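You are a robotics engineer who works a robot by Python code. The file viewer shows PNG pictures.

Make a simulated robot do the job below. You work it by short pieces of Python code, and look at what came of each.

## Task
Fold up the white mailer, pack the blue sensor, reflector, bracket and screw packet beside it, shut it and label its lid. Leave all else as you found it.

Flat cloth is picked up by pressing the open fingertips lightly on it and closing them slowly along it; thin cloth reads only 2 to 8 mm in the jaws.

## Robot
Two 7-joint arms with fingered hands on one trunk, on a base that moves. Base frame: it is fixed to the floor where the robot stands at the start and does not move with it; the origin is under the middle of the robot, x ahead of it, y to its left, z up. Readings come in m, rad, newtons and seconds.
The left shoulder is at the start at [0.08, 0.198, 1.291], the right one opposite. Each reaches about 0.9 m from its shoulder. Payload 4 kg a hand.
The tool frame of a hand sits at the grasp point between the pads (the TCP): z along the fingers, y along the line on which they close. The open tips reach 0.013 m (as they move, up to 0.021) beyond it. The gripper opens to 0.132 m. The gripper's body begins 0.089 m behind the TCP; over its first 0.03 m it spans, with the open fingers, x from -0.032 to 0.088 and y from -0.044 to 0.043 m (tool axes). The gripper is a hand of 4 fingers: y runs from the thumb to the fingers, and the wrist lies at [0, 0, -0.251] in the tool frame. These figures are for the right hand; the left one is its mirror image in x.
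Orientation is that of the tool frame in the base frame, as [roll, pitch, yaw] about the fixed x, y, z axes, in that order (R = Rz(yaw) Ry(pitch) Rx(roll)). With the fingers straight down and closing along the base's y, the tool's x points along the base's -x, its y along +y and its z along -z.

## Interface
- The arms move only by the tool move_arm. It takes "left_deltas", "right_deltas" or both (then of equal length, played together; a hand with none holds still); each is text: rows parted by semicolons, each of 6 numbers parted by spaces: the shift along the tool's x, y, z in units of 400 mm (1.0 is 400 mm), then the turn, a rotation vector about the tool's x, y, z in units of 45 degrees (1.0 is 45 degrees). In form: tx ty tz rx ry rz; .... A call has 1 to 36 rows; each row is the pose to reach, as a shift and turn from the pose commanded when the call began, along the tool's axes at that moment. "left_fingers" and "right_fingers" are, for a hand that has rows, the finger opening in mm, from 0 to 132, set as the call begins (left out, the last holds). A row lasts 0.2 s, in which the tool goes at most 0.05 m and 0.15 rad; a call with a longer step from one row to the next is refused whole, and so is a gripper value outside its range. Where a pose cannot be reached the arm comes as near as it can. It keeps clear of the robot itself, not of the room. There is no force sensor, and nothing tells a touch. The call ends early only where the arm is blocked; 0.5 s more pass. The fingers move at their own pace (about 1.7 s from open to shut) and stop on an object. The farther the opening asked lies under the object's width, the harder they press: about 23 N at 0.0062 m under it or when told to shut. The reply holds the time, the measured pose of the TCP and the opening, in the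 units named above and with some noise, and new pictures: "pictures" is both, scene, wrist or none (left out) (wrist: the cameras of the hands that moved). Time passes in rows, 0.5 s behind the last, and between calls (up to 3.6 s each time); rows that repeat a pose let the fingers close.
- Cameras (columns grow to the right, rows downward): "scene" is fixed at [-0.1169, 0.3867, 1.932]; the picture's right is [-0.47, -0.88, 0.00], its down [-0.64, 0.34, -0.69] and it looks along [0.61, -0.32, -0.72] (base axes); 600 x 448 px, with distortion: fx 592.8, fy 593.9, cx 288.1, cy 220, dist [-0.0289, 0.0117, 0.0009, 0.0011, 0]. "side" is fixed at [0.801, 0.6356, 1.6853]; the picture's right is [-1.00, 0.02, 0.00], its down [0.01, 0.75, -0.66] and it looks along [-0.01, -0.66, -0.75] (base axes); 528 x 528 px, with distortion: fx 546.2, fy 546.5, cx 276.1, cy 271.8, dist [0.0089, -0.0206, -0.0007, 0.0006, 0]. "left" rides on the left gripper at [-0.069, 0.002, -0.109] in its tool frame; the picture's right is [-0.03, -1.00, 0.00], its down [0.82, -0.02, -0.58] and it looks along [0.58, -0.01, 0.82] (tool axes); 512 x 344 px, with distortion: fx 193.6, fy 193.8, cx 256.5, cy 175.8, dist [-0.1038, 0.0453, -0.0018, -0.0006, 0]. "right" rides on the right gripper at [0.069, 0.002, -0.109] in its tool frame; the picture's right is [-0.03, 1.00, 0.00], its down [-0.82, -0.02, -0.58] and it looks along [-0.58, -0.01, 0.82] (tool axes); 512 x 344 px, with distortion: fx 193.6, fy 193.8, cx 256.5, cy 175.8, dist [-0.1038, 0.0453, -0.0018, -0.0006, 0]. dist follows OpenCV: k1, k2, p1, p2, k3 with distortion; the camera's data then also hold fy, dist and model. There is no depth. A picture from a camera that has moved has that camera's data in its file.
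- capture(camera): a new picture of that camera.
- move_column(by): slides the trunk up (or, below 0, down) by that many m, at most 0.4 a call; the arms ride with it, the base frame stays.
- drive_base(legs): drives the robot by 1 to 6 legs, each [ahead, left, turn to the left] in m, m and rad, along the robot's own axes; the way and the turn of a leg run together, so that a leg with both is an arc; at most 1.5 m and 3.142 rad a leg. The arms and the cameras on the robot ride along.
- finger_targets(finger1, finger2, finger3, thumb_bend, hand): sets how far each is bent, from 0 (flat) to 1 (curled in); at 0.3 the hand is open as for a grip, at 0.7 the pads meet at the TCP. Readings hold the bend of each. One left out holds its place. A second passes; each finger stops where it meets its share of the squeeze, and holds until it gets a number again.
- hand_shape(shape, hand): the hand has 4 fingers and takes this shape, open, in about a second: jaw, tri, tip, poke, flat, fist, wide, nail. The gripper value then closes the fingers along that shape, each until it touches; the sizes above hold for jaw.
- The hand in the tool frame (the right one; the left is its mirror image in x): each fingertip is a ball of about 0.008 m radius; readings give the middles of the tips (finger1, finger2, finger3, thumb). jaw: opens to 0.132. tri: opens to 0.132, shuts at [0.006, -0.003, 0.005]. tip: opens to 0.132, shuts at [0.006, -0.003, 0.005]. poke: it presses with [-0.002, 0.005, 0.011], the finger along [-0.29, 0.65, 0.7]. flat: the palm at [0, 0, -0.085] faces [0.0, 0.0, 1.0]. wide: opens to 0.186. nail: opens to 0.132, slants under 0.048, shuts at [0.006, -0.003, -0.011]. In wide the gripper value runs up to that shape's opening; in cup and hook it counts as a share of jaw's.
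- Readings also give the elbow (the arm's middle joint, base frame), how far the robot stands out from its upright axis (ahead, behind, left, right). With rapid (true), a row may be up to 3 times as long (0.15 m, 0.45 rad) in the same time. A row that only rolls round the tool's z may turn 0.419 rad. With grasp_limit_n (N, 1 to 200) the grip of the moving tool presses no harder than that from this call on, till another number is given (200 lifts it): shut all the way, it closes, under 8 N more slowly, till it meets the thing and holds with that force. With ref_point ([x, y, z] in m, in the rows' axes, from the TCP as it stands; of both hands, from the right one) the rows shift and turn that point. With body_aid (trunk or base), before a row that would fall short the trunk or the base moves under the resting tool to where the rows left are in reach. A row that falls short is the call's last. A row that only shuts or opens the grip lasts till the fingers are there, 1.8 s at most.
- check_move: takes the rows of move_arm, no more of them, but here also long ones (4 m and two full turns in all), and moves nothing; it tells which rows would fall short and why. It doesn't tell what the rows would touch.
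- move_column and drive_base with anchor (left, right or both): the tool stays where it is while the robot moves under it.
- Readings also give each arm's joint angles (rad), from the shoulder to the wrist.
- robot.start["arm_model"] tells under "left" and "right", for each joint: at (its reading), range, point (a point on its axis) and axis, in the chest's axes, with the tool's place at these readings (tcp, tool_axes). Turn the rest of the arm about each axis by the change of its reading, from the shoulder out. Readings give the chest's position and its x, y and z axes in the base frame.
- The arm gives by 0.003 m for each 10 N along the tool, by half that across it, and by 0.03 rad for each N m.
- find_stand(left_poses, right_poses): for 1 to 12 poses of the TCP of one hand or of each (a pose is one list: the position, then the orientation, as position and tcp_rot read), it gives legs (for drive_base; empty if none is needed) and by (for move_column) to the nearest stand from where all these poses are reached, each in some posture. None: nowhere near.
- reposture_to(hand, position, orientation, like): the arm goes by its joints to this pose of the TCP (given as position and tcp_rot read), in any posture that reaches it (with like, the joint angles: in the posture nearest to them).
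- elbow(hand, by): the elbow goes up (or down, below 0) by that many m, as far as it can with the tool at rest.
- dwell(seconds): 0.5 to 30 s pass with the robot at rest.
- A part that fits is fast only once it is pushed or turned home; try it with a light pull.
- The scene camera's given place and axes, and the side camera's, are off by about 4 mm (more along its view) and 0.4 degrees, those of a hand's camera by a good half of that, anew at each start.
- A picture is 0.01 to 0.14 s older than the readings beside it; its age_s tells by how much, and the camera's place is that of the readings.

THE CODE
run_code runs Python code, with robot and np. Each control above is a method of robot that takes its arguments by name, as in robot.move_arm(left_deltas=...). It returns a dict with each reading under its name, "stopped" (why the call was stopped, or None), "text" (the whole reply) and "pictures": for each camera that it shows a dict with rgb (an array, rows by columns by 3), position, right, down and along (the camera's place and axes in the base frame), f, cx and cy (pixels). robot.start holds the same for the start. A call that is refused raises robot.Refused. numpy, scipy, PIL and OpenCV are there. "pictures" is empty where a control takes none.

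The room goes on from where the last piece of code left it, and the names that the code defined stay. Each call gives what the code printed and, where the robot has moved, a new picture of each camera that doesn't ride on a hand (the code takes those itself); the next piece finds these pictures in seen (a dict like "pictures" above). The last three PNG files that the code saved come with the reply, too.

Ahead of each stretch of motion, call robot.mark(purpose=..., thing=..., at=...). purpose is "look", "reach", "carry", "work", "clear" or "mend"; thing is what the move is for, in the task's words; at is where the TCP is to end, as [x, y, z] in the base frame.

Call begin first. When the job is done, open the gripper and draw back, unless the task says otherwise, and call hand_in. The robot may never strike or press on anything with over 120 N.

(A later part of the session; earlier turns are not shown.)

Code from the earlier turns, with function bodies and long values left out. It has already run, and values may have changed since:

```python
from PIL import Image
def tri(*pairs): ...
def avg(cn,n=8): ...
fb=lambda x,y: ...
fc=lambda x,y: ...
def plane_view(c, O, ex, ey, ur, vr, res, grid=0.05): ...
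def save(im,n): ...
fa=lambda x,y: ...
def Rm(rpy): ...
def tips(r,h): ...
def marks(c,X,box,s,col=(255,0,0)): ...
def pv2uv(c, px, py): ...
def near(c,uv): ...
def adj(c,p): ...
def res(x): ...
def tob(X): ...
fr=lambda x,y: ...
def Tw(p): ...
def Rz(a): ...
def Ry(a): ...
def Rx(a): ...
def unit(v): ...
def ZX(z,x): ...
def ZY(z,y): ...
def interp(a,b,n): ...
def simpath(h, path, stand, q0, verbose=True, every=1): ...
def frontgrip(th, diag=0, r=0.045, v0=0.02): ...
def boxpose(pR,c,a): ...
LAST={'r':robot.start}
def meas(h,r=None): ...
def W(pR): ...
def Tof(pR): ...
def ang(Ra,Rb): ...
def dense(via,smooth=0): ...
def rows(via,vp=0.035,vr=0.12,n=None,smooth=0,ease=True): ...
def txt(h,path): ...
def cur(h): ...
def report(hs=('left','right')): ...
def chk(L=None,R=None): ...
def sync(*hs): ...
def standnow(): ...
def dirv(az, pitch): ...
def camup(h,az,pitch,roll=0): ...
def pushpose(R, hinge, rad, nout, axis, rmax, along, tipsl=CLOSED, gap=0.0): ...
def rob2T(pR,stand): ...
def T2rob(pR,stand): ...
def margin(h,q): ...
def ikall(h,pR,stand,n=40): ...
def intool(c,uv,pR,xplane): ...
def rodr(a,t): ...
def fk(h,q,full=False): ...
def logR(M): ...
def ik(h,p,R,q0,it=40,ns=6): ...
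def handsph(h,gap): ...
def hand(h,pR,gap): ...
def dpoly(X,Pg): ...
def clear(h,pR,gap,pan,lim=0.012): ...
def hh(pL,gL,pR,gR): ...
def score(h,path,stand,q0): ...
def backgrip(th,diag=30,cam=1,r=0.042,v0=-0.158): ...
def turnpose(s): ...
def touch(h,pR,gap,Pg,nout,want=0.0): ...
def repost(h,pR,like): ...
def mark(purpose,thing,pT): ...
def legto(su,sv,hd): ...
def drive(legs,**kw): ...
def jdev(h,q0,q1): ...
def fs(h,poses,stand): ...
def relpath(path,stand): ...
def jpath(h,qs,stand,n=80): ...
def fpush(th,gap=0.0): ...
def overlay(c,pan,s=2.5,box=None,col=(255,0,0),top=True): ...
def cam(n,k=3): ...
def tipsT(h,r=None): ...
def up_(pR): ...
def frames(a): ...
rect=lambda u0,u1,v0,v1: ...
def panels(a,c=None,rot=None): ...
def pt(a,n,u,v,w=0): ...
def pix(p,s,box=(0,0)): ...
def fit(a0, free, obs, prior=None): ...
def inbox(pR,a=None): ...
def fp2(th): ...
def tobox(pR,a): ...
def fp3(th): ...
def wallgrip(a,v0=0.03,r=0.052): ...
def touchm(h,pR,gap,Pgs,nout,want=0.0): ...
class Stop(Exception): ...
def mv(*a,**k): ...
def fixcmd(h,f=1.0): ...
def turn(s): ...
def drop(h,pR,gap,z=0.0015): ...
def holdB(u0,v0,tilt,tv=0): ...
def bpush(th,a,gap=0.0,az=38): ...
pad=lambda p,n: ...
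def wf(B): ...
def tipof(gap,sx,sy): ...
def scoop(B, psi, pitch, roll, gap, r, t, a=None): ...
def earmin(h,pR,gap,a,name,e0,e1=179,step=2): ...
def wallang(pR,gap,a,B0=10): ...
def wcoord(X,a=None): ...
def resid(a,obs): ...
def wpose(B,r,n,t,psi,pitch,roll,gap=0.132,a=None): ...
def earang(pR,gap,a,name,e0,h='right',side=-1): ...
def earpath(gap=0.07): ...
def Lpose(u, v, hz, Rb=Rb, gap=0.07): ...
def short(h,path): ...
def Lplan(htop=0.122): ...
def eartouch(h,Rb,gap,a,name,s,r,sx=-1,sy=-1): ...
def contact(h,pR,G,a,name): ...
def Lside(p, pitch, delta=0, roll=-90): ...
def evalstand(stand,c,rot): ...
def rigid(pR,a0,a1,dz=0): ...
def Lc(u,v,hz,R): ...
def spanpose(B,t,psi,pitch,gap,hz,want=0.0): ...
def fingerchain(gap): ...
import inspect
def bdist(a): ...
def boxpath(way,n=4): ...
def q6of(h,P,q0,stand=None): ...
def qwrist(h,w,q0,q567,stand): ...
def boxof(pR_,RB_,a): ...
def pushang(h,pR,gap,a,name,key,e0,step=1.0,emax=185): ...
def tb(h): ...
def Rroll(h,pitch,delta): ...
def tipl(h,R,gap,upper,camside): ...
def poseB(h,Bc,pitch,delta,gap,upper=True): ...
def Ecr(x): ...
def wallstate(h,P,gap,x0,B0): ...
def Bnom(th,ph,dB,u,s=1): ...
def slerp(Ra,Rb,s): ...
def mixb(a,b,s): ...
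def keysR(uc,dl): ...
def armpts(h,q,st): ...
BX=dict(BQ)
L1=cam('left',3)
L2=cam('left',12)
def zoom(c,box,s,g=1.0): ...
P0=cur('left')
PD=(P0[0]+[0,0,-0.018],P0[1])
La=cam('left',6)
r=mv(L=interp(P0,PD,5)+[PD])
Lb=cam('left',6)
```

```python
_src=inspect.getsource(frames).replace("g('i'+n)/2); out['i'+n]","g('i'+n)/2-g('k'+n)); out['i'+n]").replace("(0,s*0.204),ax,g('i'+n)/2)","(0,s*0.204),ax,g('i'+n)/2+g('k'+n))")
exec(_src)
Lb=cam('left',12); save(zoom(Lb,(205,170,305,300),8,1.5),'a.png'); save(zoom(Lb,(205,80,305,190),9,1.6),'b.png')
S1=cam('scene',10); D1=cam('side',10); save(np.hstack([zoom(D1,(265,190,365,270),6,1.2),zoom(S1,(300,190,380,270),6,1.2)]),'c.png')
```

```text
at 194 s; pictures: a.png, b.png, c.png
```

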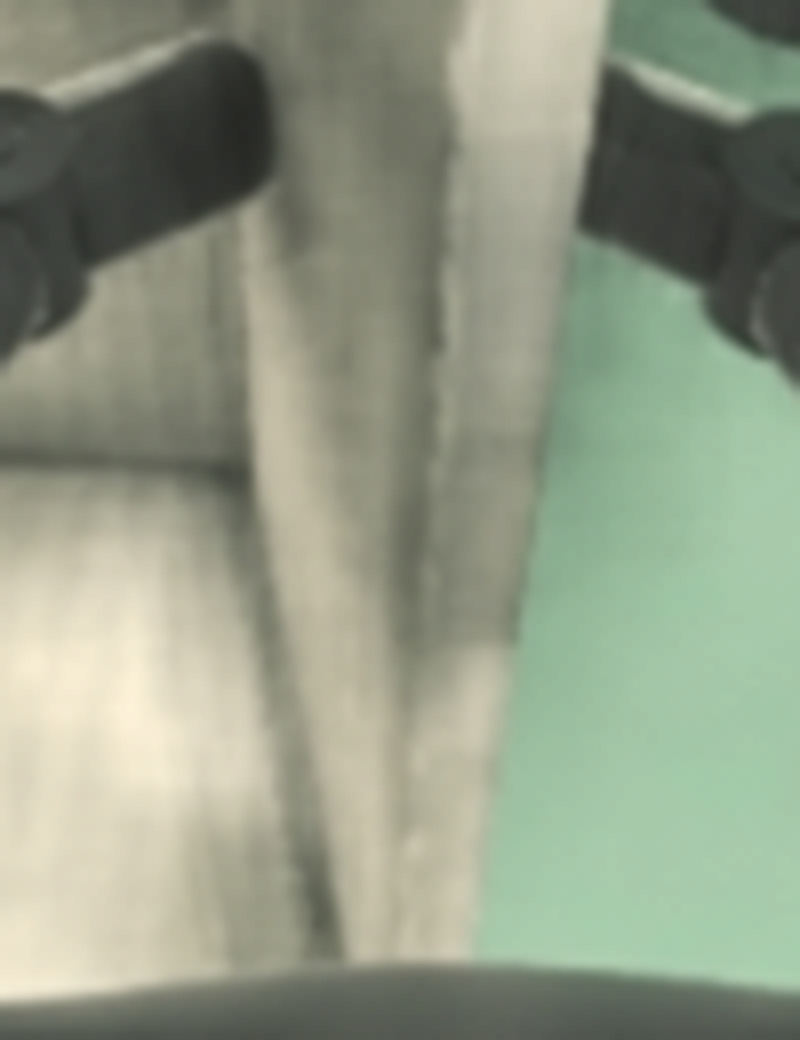

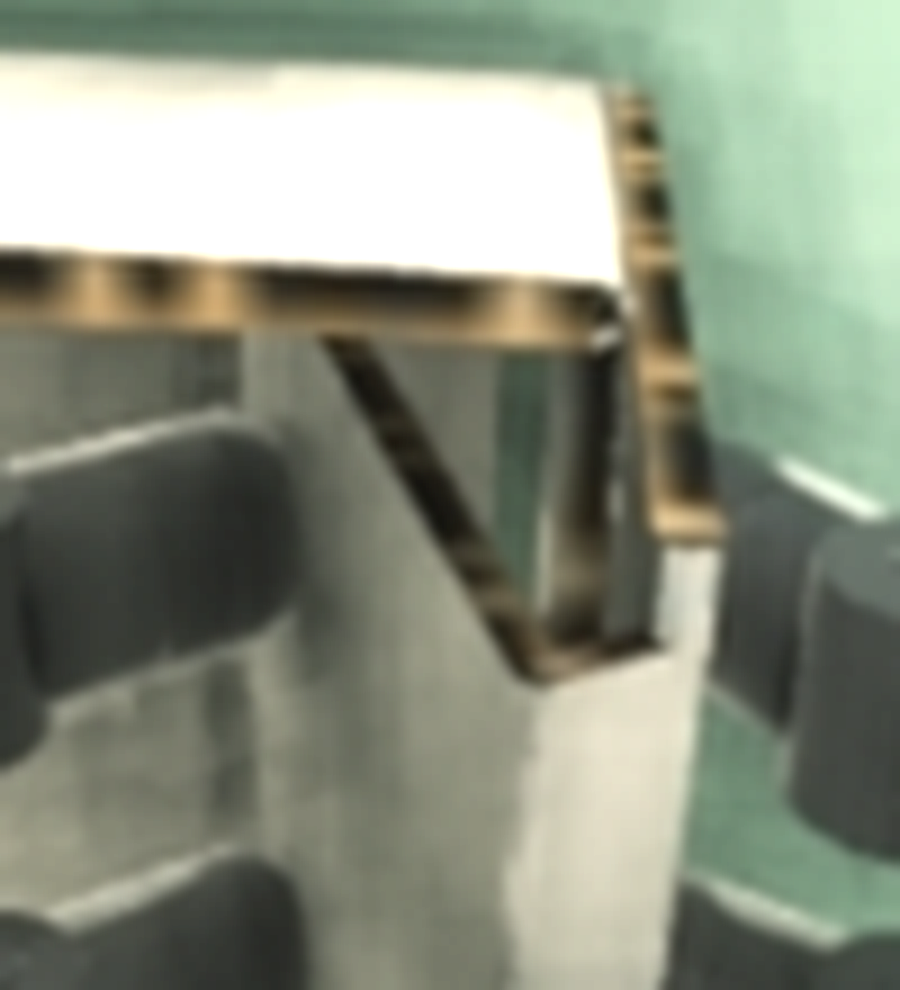

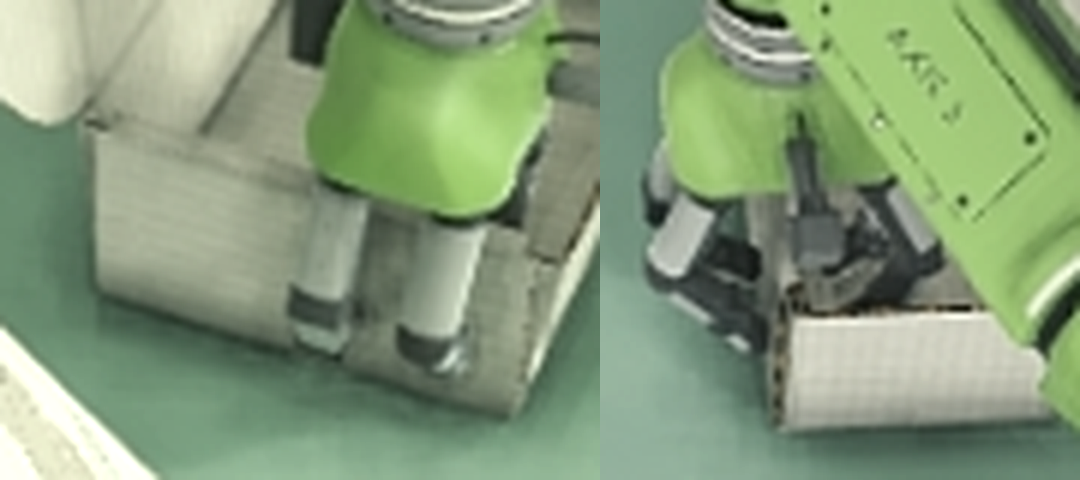

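```python
B_=(205,80); A2=(205,170)
obs=[(Lb,pix((625,88),9,B_),'oL',(-0.0775,0.1175)),(Lb,pix((688,542),9,B_),'oL',(-0.0775,0.1985)),(Lb,pix((660,300),9,B_),'oL',(-0.0775,0.12),(-0.0775,0.19)),
(Lb,pix((535,665),9,B_),'iL',(-0.075,0.204)),(Lb,pix((345,340),9,B_),'iL',(-0.075,0.204),(-0.071,0.282)),(Lb,pix((440,500),9,B_),'iL',(-0.075,0.204),(-0.071,0.282)),
(Lb,pix((243,350),9,B_),'iL',(-0.071,0.282),(0.071,0.282)),(Lb,pix((258,480),8,A2),'iL',(0.071,0.282)),(Lb,pix((345,950),8,A2),'iL',(0.075,0.204),(0.071,0.282)),
(Lb,pix((612,318),9,B_),'F',(-0.156,0.115)),(Lb,pix((40,288),9,B_),'F',(-0.156,0.115),(-0.156,-0.115)),(Lb,pix((40,52),9,B_),'base',(-0.079,0.115),(-0.079,-0.115)),(Lb,pix((20,455),8,A2),'base',(0.076,0.115),(0.076,-0.115)),
(Lb,pix((522,450),9,B_),'base',(-0.06,0.112),(0.06,0.112)),(Lb,pix((122,388),2),'base',(0.0405,-0.112)),(Lb,pix((10,265),2),'base',(-0.0405,-0.112)),
(D1,pix((514,415),6,(265,190)),'base',(-0.0775,0.119)),(D1,pix((98,290),6,(265,190)),'base',(0.0775,0.119)),(S1,pix((778-600,428),6,(300,190)),'base',(-0.0775,0.119))]
a=fit(dict(BX,oL=88,iL=165,kL=25,F=83),['cu','cv','rot','oL','iL','kL','F'],obs); print([(x[0],float(x[2])) for x in resid(a,obs)])
Fm=frames(a); tbx=lambda p:np.round(Fm['base'][0].T@(p-Fm['base'][1]),4)
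print('inner end',tbx(pt(a,'iL',0,0.282)),'tab tip',tbx(pt(a,'iL',0,0.2855)),'hinge1',tbx(pt(a,'oL',0,0.197)),'hinge2',tbx(pt(a,'iL',0,0.204)))
print([tbx(t) for t in tipsT('left')])
save(overlay(Lb,panels(a),5,(160,70,340,300)),'a.png')
```

```text
{'cu': (0.0014, 0.0006), 'cv': (0.0626, 0.0006), 'rot': (-34.8895, 0.2521), 'oL': (88.0143, 0.6815), 'iL': (163.7642, 0.8488), 'kL': (-8.1735, 12.4642), 'F': (83.1024, 0.7923)} rms 0.87 max 3.33
[('oL', 0.9), ('oL', 2.1), ('oL', 0.5), ('iL', 1.7), ('iL', 0.8), ('iL', 0.5), ('iL', 0.5), ('iL', 1.6), ('iL', 2.2), ('F', 1.5), ('F', 0.1), ('base', 0.4), ('base', 0.7), ('base', 0.2), ('base', 2.8), ('base', 5.7), ('base', 2.3), ('base', 1.8), ('base', 2.3)]
inner end [0.     0.0889 0.0056] tab tip [0.     0.0878 0.0023] hinge1 [0.     0.1203 0.0795] hinge2 [-0.      0.1133  0.0797]
[array([-0.0554,  0.0914,  0.0292]), array([-0.0189,  0.0915,  0.0305]), array([-0.0179,  0.1248,  0.0296]), array([-0.0541,  0.1253,  0.0279])]
at 194 s; pictures: a.png
```

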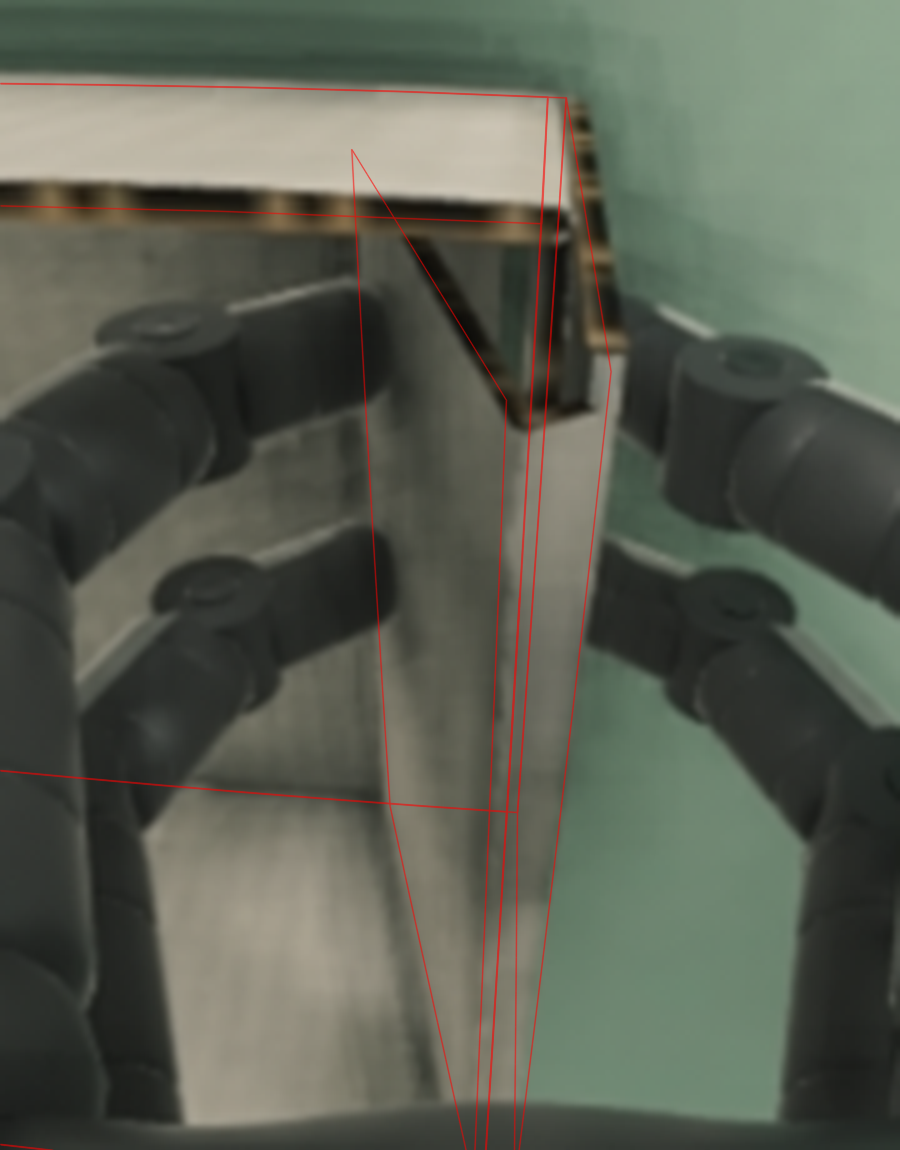

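```python
BX=dict(a)
m=Tof(meas('left')); PU=(np.array([P0[0][0],P0[0][1],m[0][2]+0.004]),P0[1])
mark('mend','left side wall of the white mailer',PU[0])
r=mv(L=interp(cur('left'),PU,3)+[PU]*6); print(r['left_bend'],r['left_fingertips']); print(tb('left')); Lc_=cam('left',8)
save(np.hstack([zoom(c,(215,80,290,190),7,1.3) for c in (Lb,Lc_)]),'a.png')
```

```text
TEXT ["left joints allow a turn about the tool's z of: [2.269, -4.363]"]
rows 9 clock 195.4
left T [0.0328 0.1715 0.0354] err mm [ 0.4 -0.8 -0.5] deg [0.  0.  0.1] open 0.0292 q [0.225, 0.208, 1.028, 0.595, 0.941, -2.339, -1.166]
[0.65, 0.65, 0.67, 0.62] [[-0.0181, 0.0178, 0.0032], [0.0182, 0.0187, 0.0039], [0.0188, -0.015, 0.0019], [-0.017, -0.0159, 0.002]]
[[-0.0546  0.0894  0.0331]
 [-0.0183  0.0884  0.0331]
 [-0.0177  0.1222  0.0328]
 [-0.0535  0.1231  0.032 ]]
at 195 s; pictures: scene, side, a.png
```

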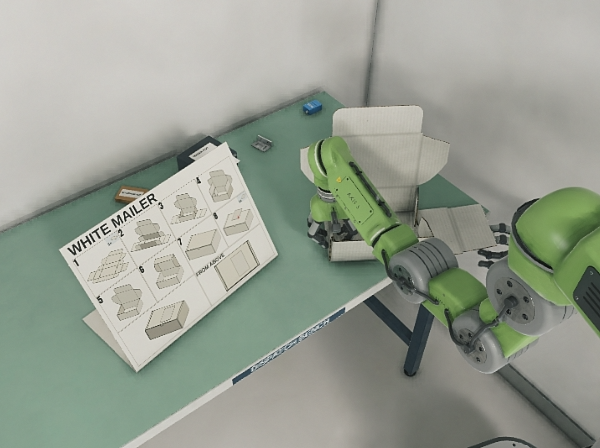

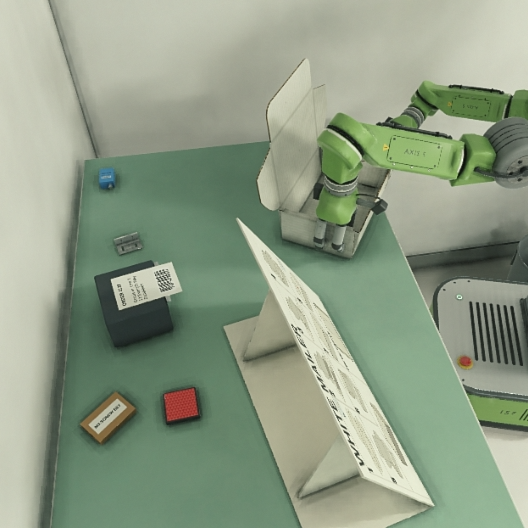

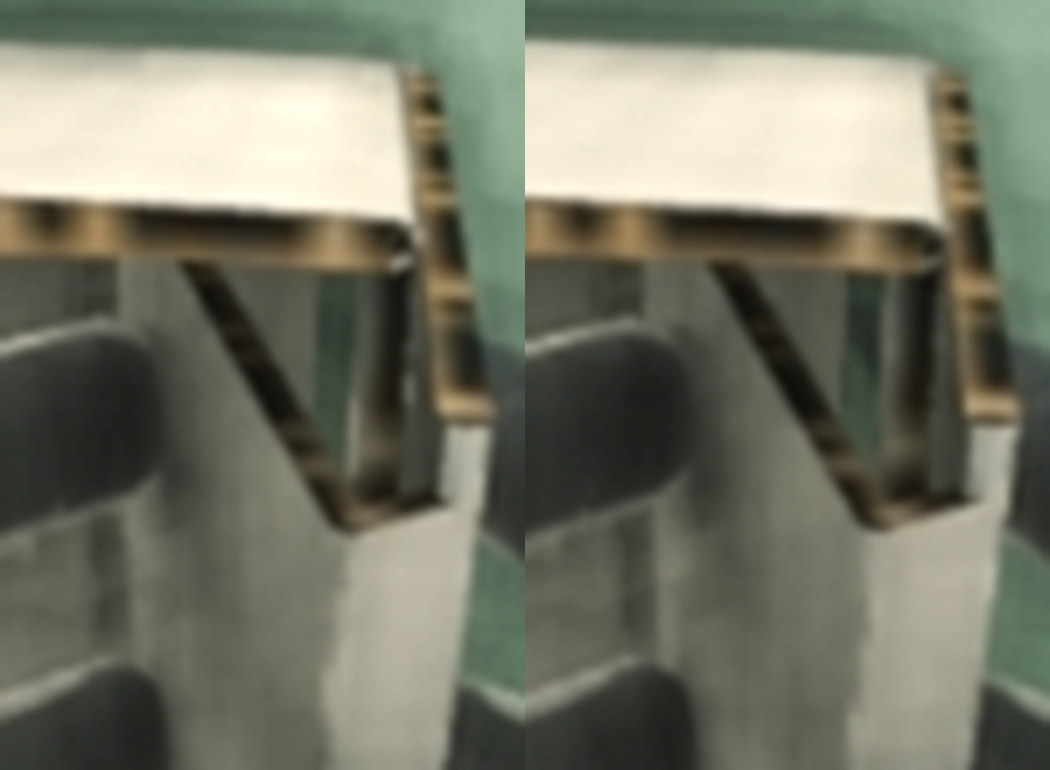

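```python
mark('mend','left side wall of the white mailer',PU[0])
r=mv(L=[PU]*6,lf=6); print(r['left_bend'],r['left_fingertips']); Lc_=cam('left',8)
save(np.hstack([zoom(c,(215,80,290,190),7,1.3) for c in (Lb,Lc_)]),'a.png')
```

```text
TEXT ["left joints allow a turn about the tool's z of: [2.269, -4.363]"]
rows 6 clock 196.8
left T [0.0328 0.1715 0.0354] err mm [ 0.4 -0.8 -0.5] deg [0.  0.  0.1] open 0.0292 q [0.225, 0.208, 1.028, 0.595, 0.941, -2.339, -1.166]
[0.65, 0.65, 0.67, 0.62] [[-0.0181, 0.0178, 0.0032], [0.0182, 0.0187, 0.0039], [0.0188, -0.015, 0.0019], [-0.017, -0.0159, 0.002]]
at 197 s; pictures: scene, side, a.png
```

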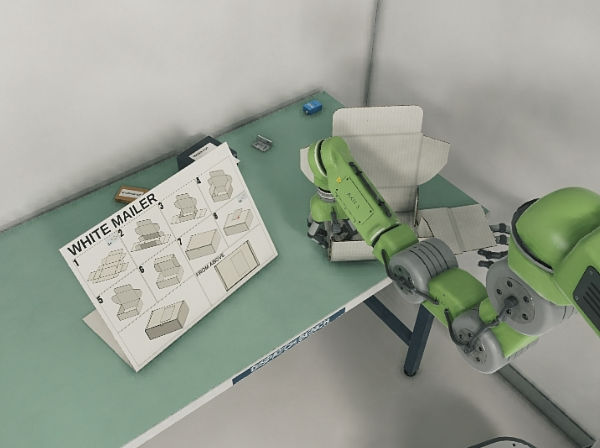

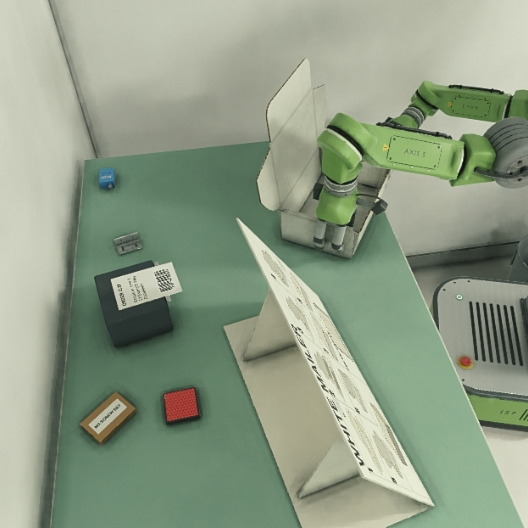

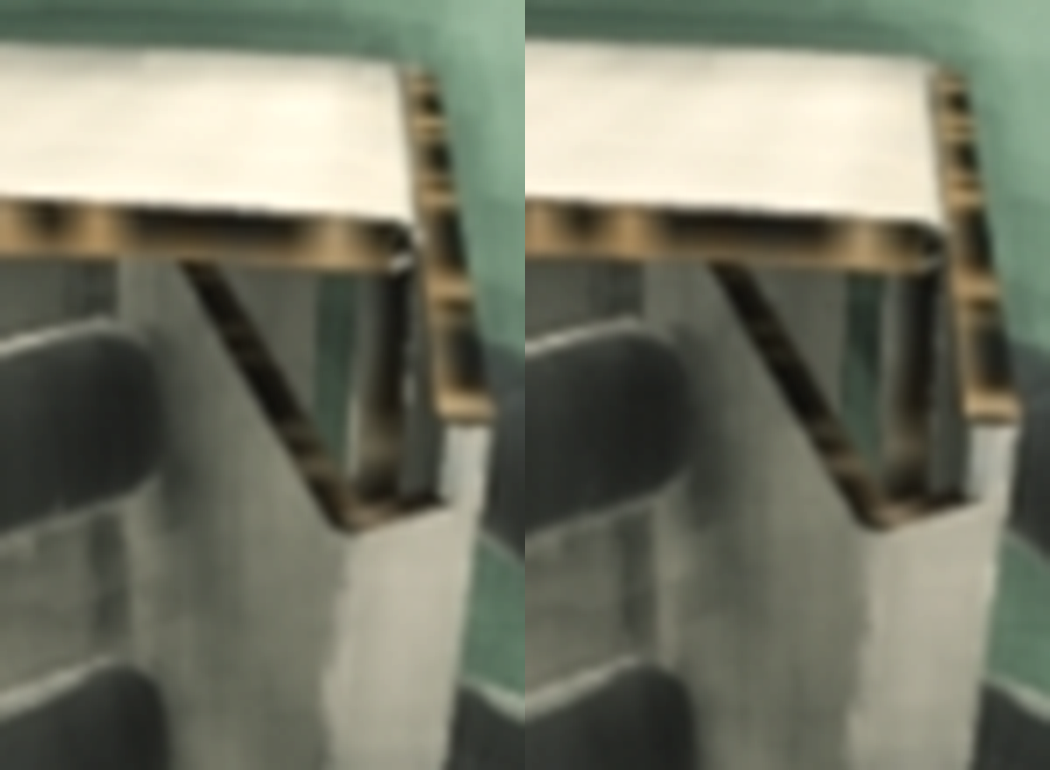

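```python
r=robot.finger_targets(finger1=0.8,finger2=0.8,finger3=0.74,thumb_bend=0.74,hand='left'); LAST['r']=r
print(r['left_bend'],r['left_opening'],r['left_fingertips']); report(['left']); Lc_=cam('left',8)
save(np.hstack([zoom(c,(215,80,290,190),7,1.3) for c in (Lb,Lc_)]),'a.png')
```

```text
[0.62, 0.62, 0.65, 0.69] 0.0209 [[-0.018, 0.0209, 0.0049], [0.0177, 0.0215, 0.0058], [0.0177, -0.0161, 0.0056], [-0.0189, -0.0143, 0.0081]]
left T [0.0337 0.1742 0.038 ] err mm [1.3 1.8 2.1] deg [ 0.1 -0.1  0.1] open 0.0209 q [0.225, 0.209, 1.03, 0.595, 0.939, -2.34, -1.166]
at 198 s; pictures: scene, side, a.png
```

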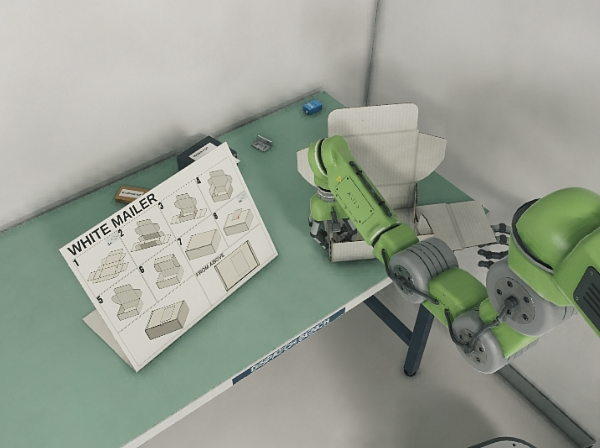

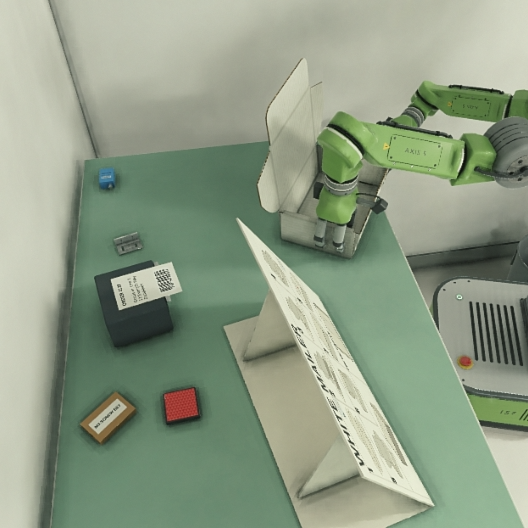

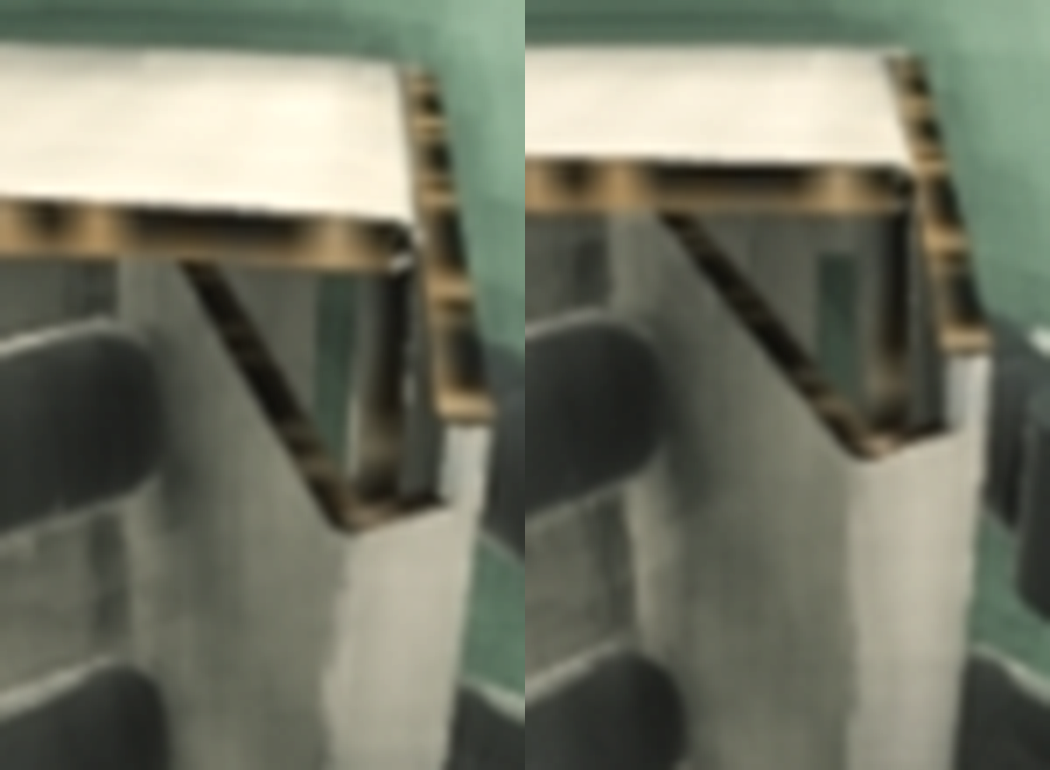

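```python
Ld=cam('left',8); S1=cam('scene',4); D1=cam('side',4)
save(np.hstack([zoom(c,(215,80,290,190),7,1.3) for c in (Lc_,Ld)]),'a.png')
save(overlay(S1,panels(BX),3,(270,80,550,300)),'b.png'); save(overlay(Ld,panels(BX),2),'c.png')
```

```text
at 198 s; pictures: a.png, b.png, c.png
```

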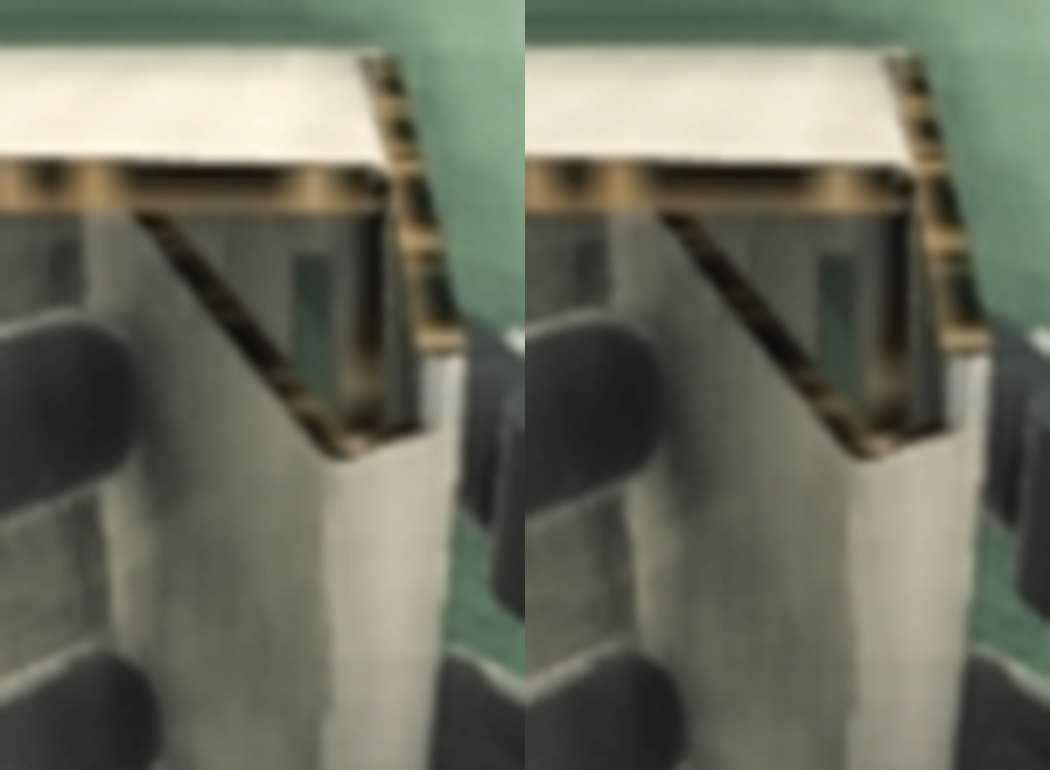

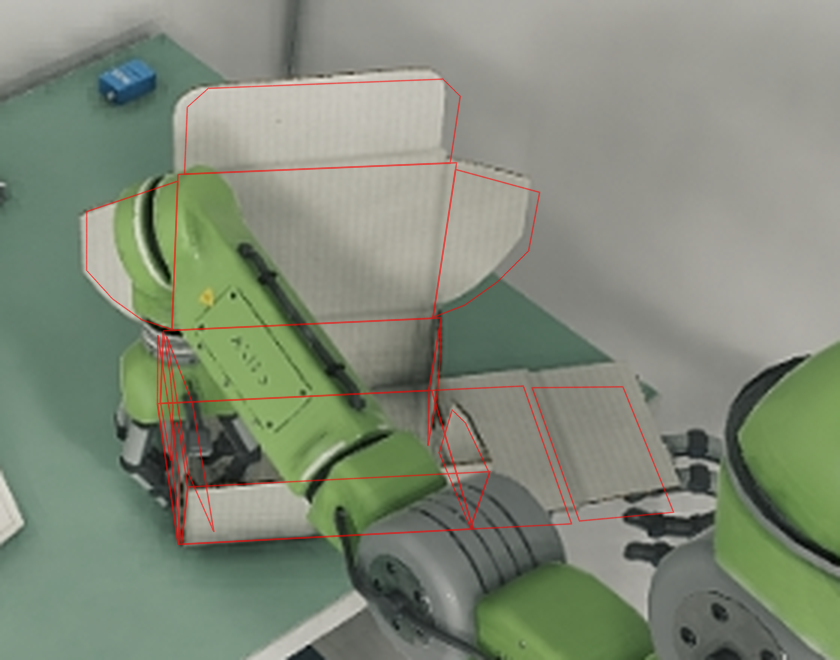

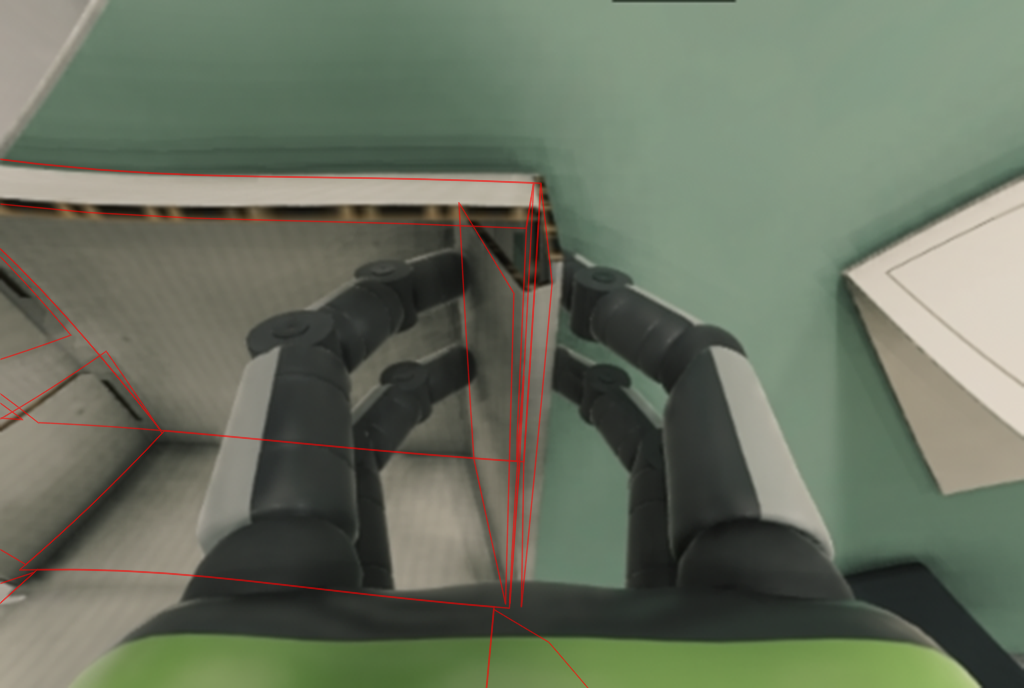

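```python
BX.update(cu=0.002,cv=0.064,rot=-34.3)
print(tobox(cur('left'),BX)[0])
PA=inbox((np.array([-0.036,0.105,0.024]),Rroll('left',103,0))); PB=inbox((np.array([-0.036,0.115,0.023]),Rroll('left',103,0)))
pl=rows([cur('left'),PA],n=5); print(short('left',pl+[PB]))
mark('mend','left side wall of the white mailer',PB[0])
r=mv(L=pl,lf=38); print(r['left_bend'],r['left_shape']); print(tb('left')); La=cam('left',4)
r=mv(L=interp(PA,PB,3)+[PB]*5,lf=0); print(r['left_bend']); print(tb('left')); Lb=cam('left',8)
save(np.vstack([overlay(La,{},1.8),overlay(Lb,{},1.8)]),'a.png')
```

```text
[-0.036   0.1067  0.0359]
every row is in reach
TEXT ["left joints allow a turn about the tool's z of: [1.92, -4.189]"]
rows 5 clock 199.5
left T [0.0318 0.1718 0.0241] err mm [0.3 0.7 0.1] deg [-0.1 -0.2 -0. ] open 0.0466 q [0.08, 0.106, 0.949, 0.826, 0.592, -2.251, -1.147]
[0.52, 0.54, 0.58, 0.57] wide
[[-0.0541  0.0698  0.0106]
 [-0.018   0.0735  0.0117]
 [-0.0181  0.1343  0.0244]
 [-0.0549  0.1343  0.0259]]
TEXT ["left joints allow a turn about the tool's z of: [1.92, -4.189]"]
rows 8 clock 201.2
left T [0.039 0.179 0.024] err mm [ 2.  -0.3  1. ] deg [ 0.  -0.2 -0. ] open 0.0329 q [0.099, 0.122, 0.932, 0.82, 0.581, -2.239, -1.173]
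[0.66, 0.69, 0.66, 0.61]
[[-0.052   0.0989  0.0201]
 [-0.0162  0.1017  0.0218]
 [-0.016   0.1335  0.0263]
 [-0.053   0.133   0.026 ]]
at 201 s; pictures: scene, side, a.png
```

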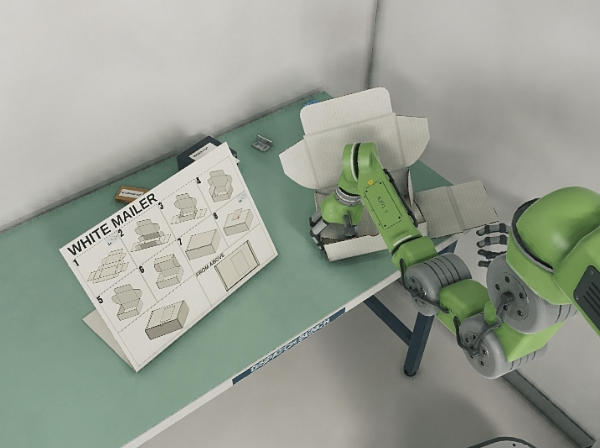

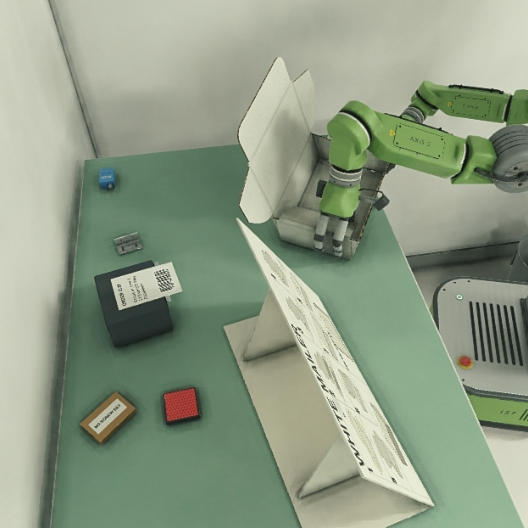

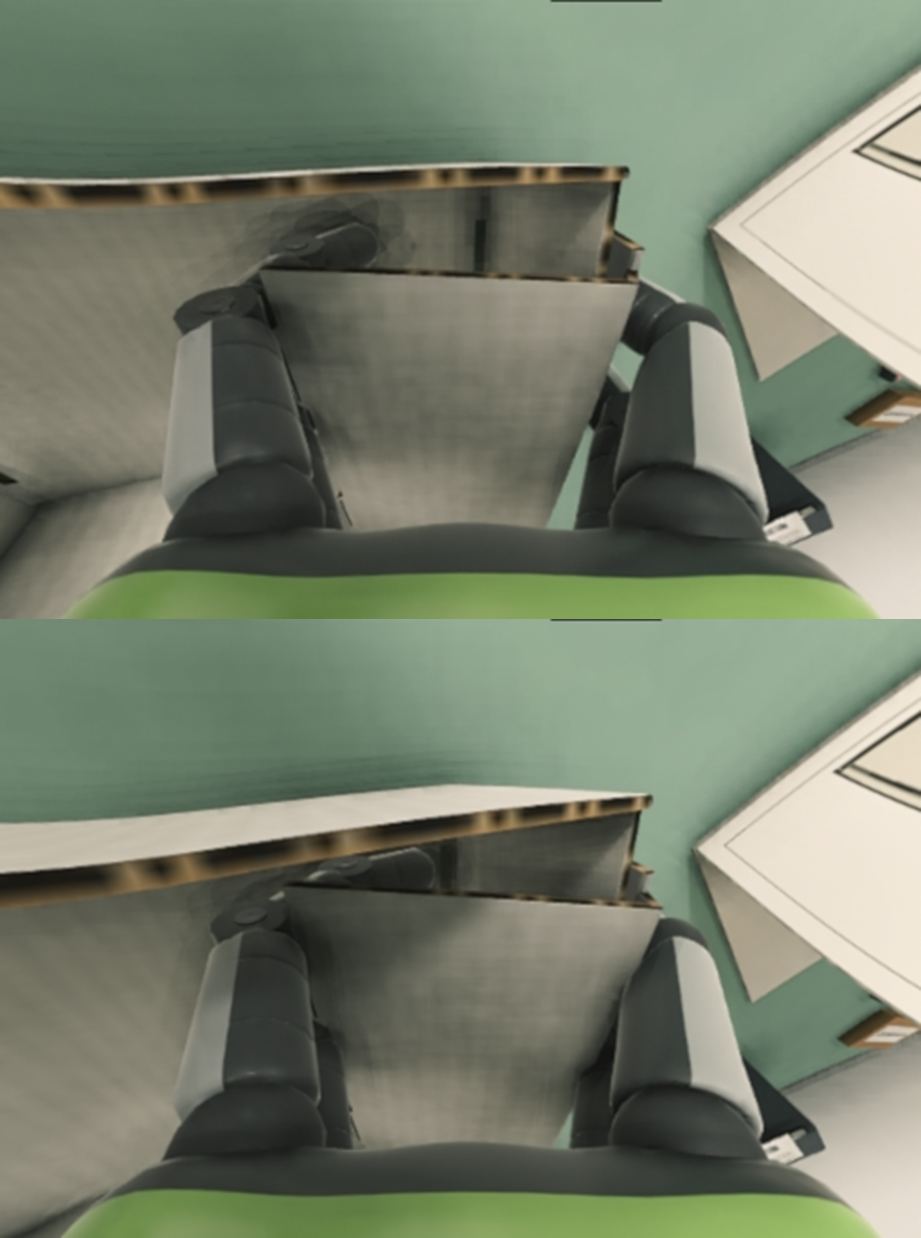

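```python
S1=cam('scene',6); D1=cam('side',6); R1=cam('right',3); L1=cam('left',4)
save(overlay(S1,{},3.5,(260,70,520,280)),'a.png'); save(overlay(D1,{},3.5,(220,40,460,280)),'b.png'); save(overlay(R1,{},2),'c.png')
```

```text
at 201 s; pictures: a.png, b.png, c.png
```

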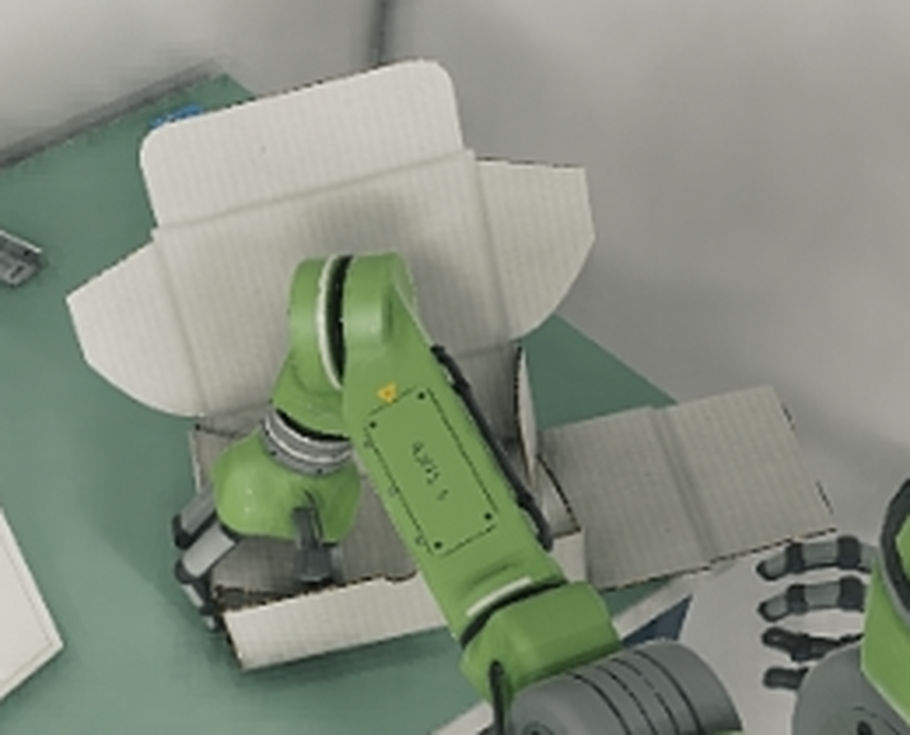

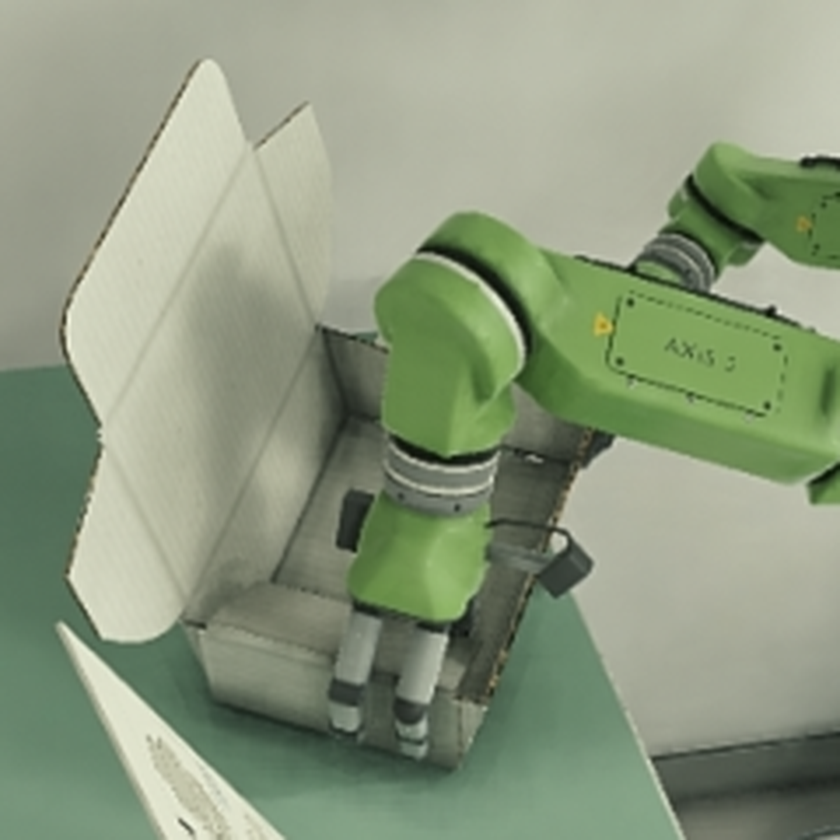

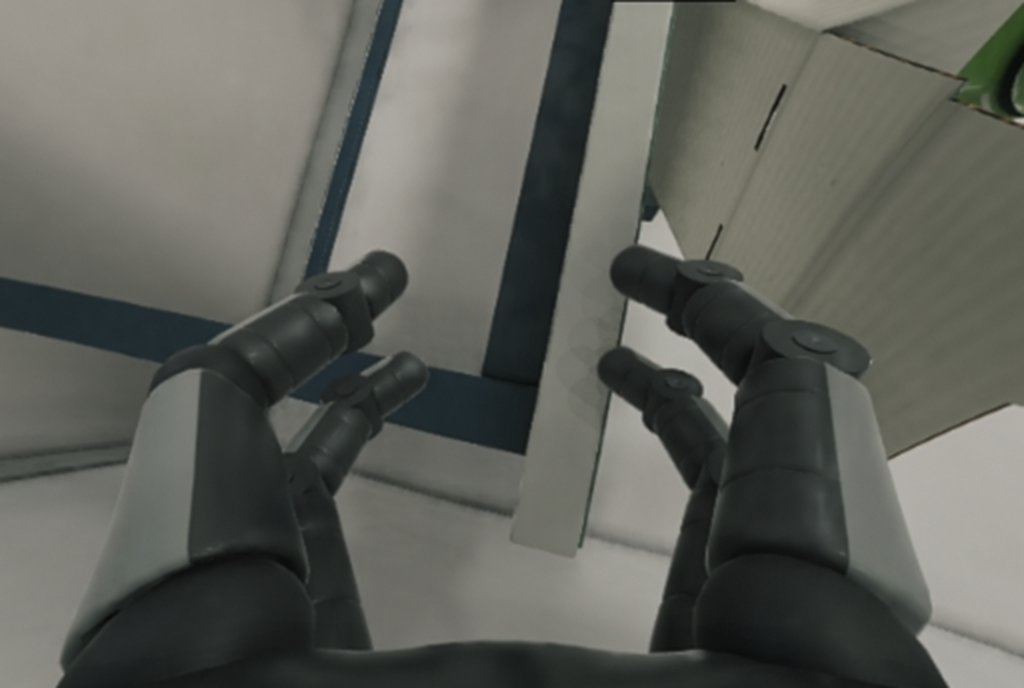

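```python
sa=(260,70); sb=(220,40)
obs=[(S1,pix((772,385),3.5,sa),'iR',(0.071,-0.282)),(S1,pix((835,531),3.5,sa),'iR',(-0.071,-0.282)),(S1,pix((243,669),3.5,sa),'base',(-0.0775,0.119)),(S1,pix((222,612),3.5,sa),'F',(-0.156,0.115)),(S1,pix((580,532),3.5,sa),'F',(-0.156,-0.115)),(S1,pix((521,345),3.5,sa),'B',(0.156,-0.115)),
(S1,pix((68,299),3.5,sa),'dL',(0.274,0.178)),(S1,pix((584,168),3.5,sa),'dR',(0.274,-0.178)),(S1,pix((290,91),3.5,sa),'tuck',(0.377,0.08),(0.377,-0.08)),(D1,pix((135,190),3.5,sb),'tuck',(0.377,0.08),(0.377,-0.08)),(D1,pix((308,102),3.5,sb),'dR',(0.274,-0.178)),(D1,pix((68,577),3.5,sb),'dL',(0.274,0.178)),
(D1,pix((456,770),3.5,sb),'base',(-0.0775,0.119)),(D1,pix((213,700),3.5,sb),'base',(0.0775,0.119)),(D1,pix((318,324),3.5,sb),'B',(0.156,-0.115)),(R1,pix((822,32),2),'base',(-0.0775,-0.1175)),(R1,pix((963,80),2),'oR',(-0.0775,-0.197)),(R1,pix((770,117),2),'base',(-0.0405,-0.112)),(R1,pix((1010,405),2),'iR',(0.071,-0.282)),
(L1,pix((648,799-619),1.8),'F',(-0.156,0.115)),(L1,pix((450,785-619),1.8),'base',(-0.079,0.118)),(L1,pix((100,878-619),1.8),'F',(-0.156,0.1),(-0.156,-0.1)),(L1,pix((287,886-619),1.8),'iL',(-0.071,0.282)),(L1,pix((660,906-619),1.8),'iL',(-0.073,0.204)),(L1,pix((645,868-619),1.8),'oL',(-0.0775,0.197))]
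a=fit(dict(BX,rx=-13,dz=0.027,oR=8,iR=0,iL=125,kL=0,F=80,B=84),['cu','cv','rot','dz','rx','ry','oR','oL','iL','B','F','lid'],obs); print([(x[0],float(x[2])) for x in resid(a,obs)])
A_=a; print('left bottom',pt(a,'base',-0.0775,0.1175),pt(a,'base',0.0775,0.1175))
print(clear('left',Tof(meas('left')),0.017,panels(a),0.005))
B0=dict(a,cu=0,cv=0,rot=0,dz=0,rx=0,ry=0)
for v in (-0.11,-0.104,-0.098):
  for hz,pi in ((0.034,16),(0.031,20)):
    print(v,hz,pi,clear('right',(np.array([0,v,hz]),camup('right',90,pi)),0.186,panels(B0),0.012))
```

```text
{'cu': (0.0027, 0.0006), 'cv': (0.0708, 0.0006), 'rot': (-37.9836, 0.1804), 'dz': (0.0284, 0.0007), 'rx': (-15.2231, 0.2468), 'ry': (-4.652, 0.4033), 'oR': (22.5685, 0.799), 'oL': (84.4708, 1.0757), 'iL': (118.3118, 2.0719), 'B': (68.3009, 1.5663), 'F': (84.8859, 0.7654), 'lid': (9.375, 2.2016)} rms 4.03 max 15.54
[('iR', 32.9), ('iR', 22.7), ('base', 9.4), ('F', 7.3), ('F', 12.7), ('B', 5.8), ('dL', 9.8), ('dR', 4.7), ('tuck', 0.1), ('tuck', 1.6), ('dR', 12.5), ('dL', 9.7), ('base', 10.9), ('base', 5.6), ('B', 4.5), ('base', 12.1), ('oR', 19.8), ('base', 7.4), ('iR', 30.5), ('F', 4.8), ('base', 5.2), ('F', 1.1), ('iL', 1.7), ('iL', 7.0), ('oL', 4.8)]
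left bottom [ 0.0106  0.2064 -0.0085] [0.1344 0.114  0.0036]
['base/tip 4', 'eFL/fing -8', 'oL/fing -11', 'iL/fing -11']
-0.11 0.034 16 ['F/dist 8', 'B/tip -5', 'lid/tip 11', 'eFR/dist 8', 'eBR/tip -5', 'dR/tip 12', 'oR/fing -4', 'iR/wrist -22']
-0.11 0.031 20 ['F/dist 7', 'B/dist -4', 'eFR/dist 7', 'eBR/dist -4', 'oR/fing -2', 'iR/wrist -14']
-0.104 0.034 16 ['F/dist 5', 'B/dist -9', 'lid/tip 10', 'eFR/dist 5', 'eBR/dist -9', 'dR/tip 11', 'oR/fing -3', 'iR/wrist -20']
-0.104 0.031 20 ['F/dist 4', 'B/dist -9', 'eFR/dist 4', 'eBR/dist -8', 'oR/fing 0', 'iR/wrist -12']
-0.098 0.034 16 ['F/dist 1', 'B/dist -9', 'lid/dist 9', 'eFR/dist 1', 'eBR/dist -8', 'dR/dist 10', 'oR/fing -1', 'iR/wrist -20']
-0.098 0.031 20 ['F/fing -0', 'B/dist -9', 'lid/dist 11', 'eFR/fing -0', 'eBR/dist -9', 'oR/fing 2', 'iR/wrist -11']
at 201 s; pictures: none, as the robot has not moved
```

```python
obs2=[o for o in obs if not (o[0] is R1 and o[2]=='iR')]
a=fit(dict(BX,rx=-13,dz=0.027,oR=8,iR=0,iL=125,kL=0,F=80,B=84),['cu','cv','rot','dz','rx','ry','oR','iR','oL','iL','B','F','lid'],obs2); print([(x[0],float(x[2])) for x in resid(a,obs2)])
A_=a; print('left bottom',pt(a,'base',-0.0775,0.1175),pt(a,'base',0.0775,0.1175))
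print(clear('left',Tof(meas('left')),0.017,panels(a),0.005))
save(overlay(S1,panels(a),3.5,(260,70,520,280)),'a.png'); save(overlay(D1,panels(a),3.5,(220,40,460,280)),'b.png'); save(np.vstack([overlay(R1,panels(a),1.8),overlay(L1,panels(a),1.8)]),'c.png')
```

```text
{'cu': (0.002, 0.0006), 'cv': (0.0668, 0.0006), 'rot': (-35.0104, 0.2057), 'dz': (0.0291, 0.0007), 'rx': (-14.8934, 0.2685), 'ry': (1.0518, 0.4528), 'oR': (-0.6502, 1.6771), 'iR': (2.6611, 3.6706), 'oL': (82.8657, 1.17), 'iL': (130.0169, 1.5637), 'B': (78.2011, 1.5173), 'F': (79.0432, 0.7948), 'lid': (1.3101, 2.2272)} rms 0.61 max 2.07
[('iR', 3.2), ('iR', 3.1), ('base', 2.8), ('F', 1.1), ('F', 0.8), ('B', 2.3), ('dL', 2.5), ('dR', 2.3), ('tuck', 1.8), ('tuck', 0.8), ('dR', 2.1), ('dL', 3.1), ('base', 0.8), ('base', 1.5), ('B', 1.0), ('base', 1.0), ('oR', 0.4), ('base', 2.1), ('F', 1.3), ('base', 1.8), ('F', 0.2), ('iL', 1.0), ('iL', 1.6), ('oL', 3.5)]
left bottom [0.0039 0.2046 0.0003] [ 0.1304  0.1151 -0.0025]
['base/tip 2', 'eFL/fing -2', 'oL/fing -10', 'iL/fing -11']
at 201 s; pictures: a.png, b.png, c.png
```

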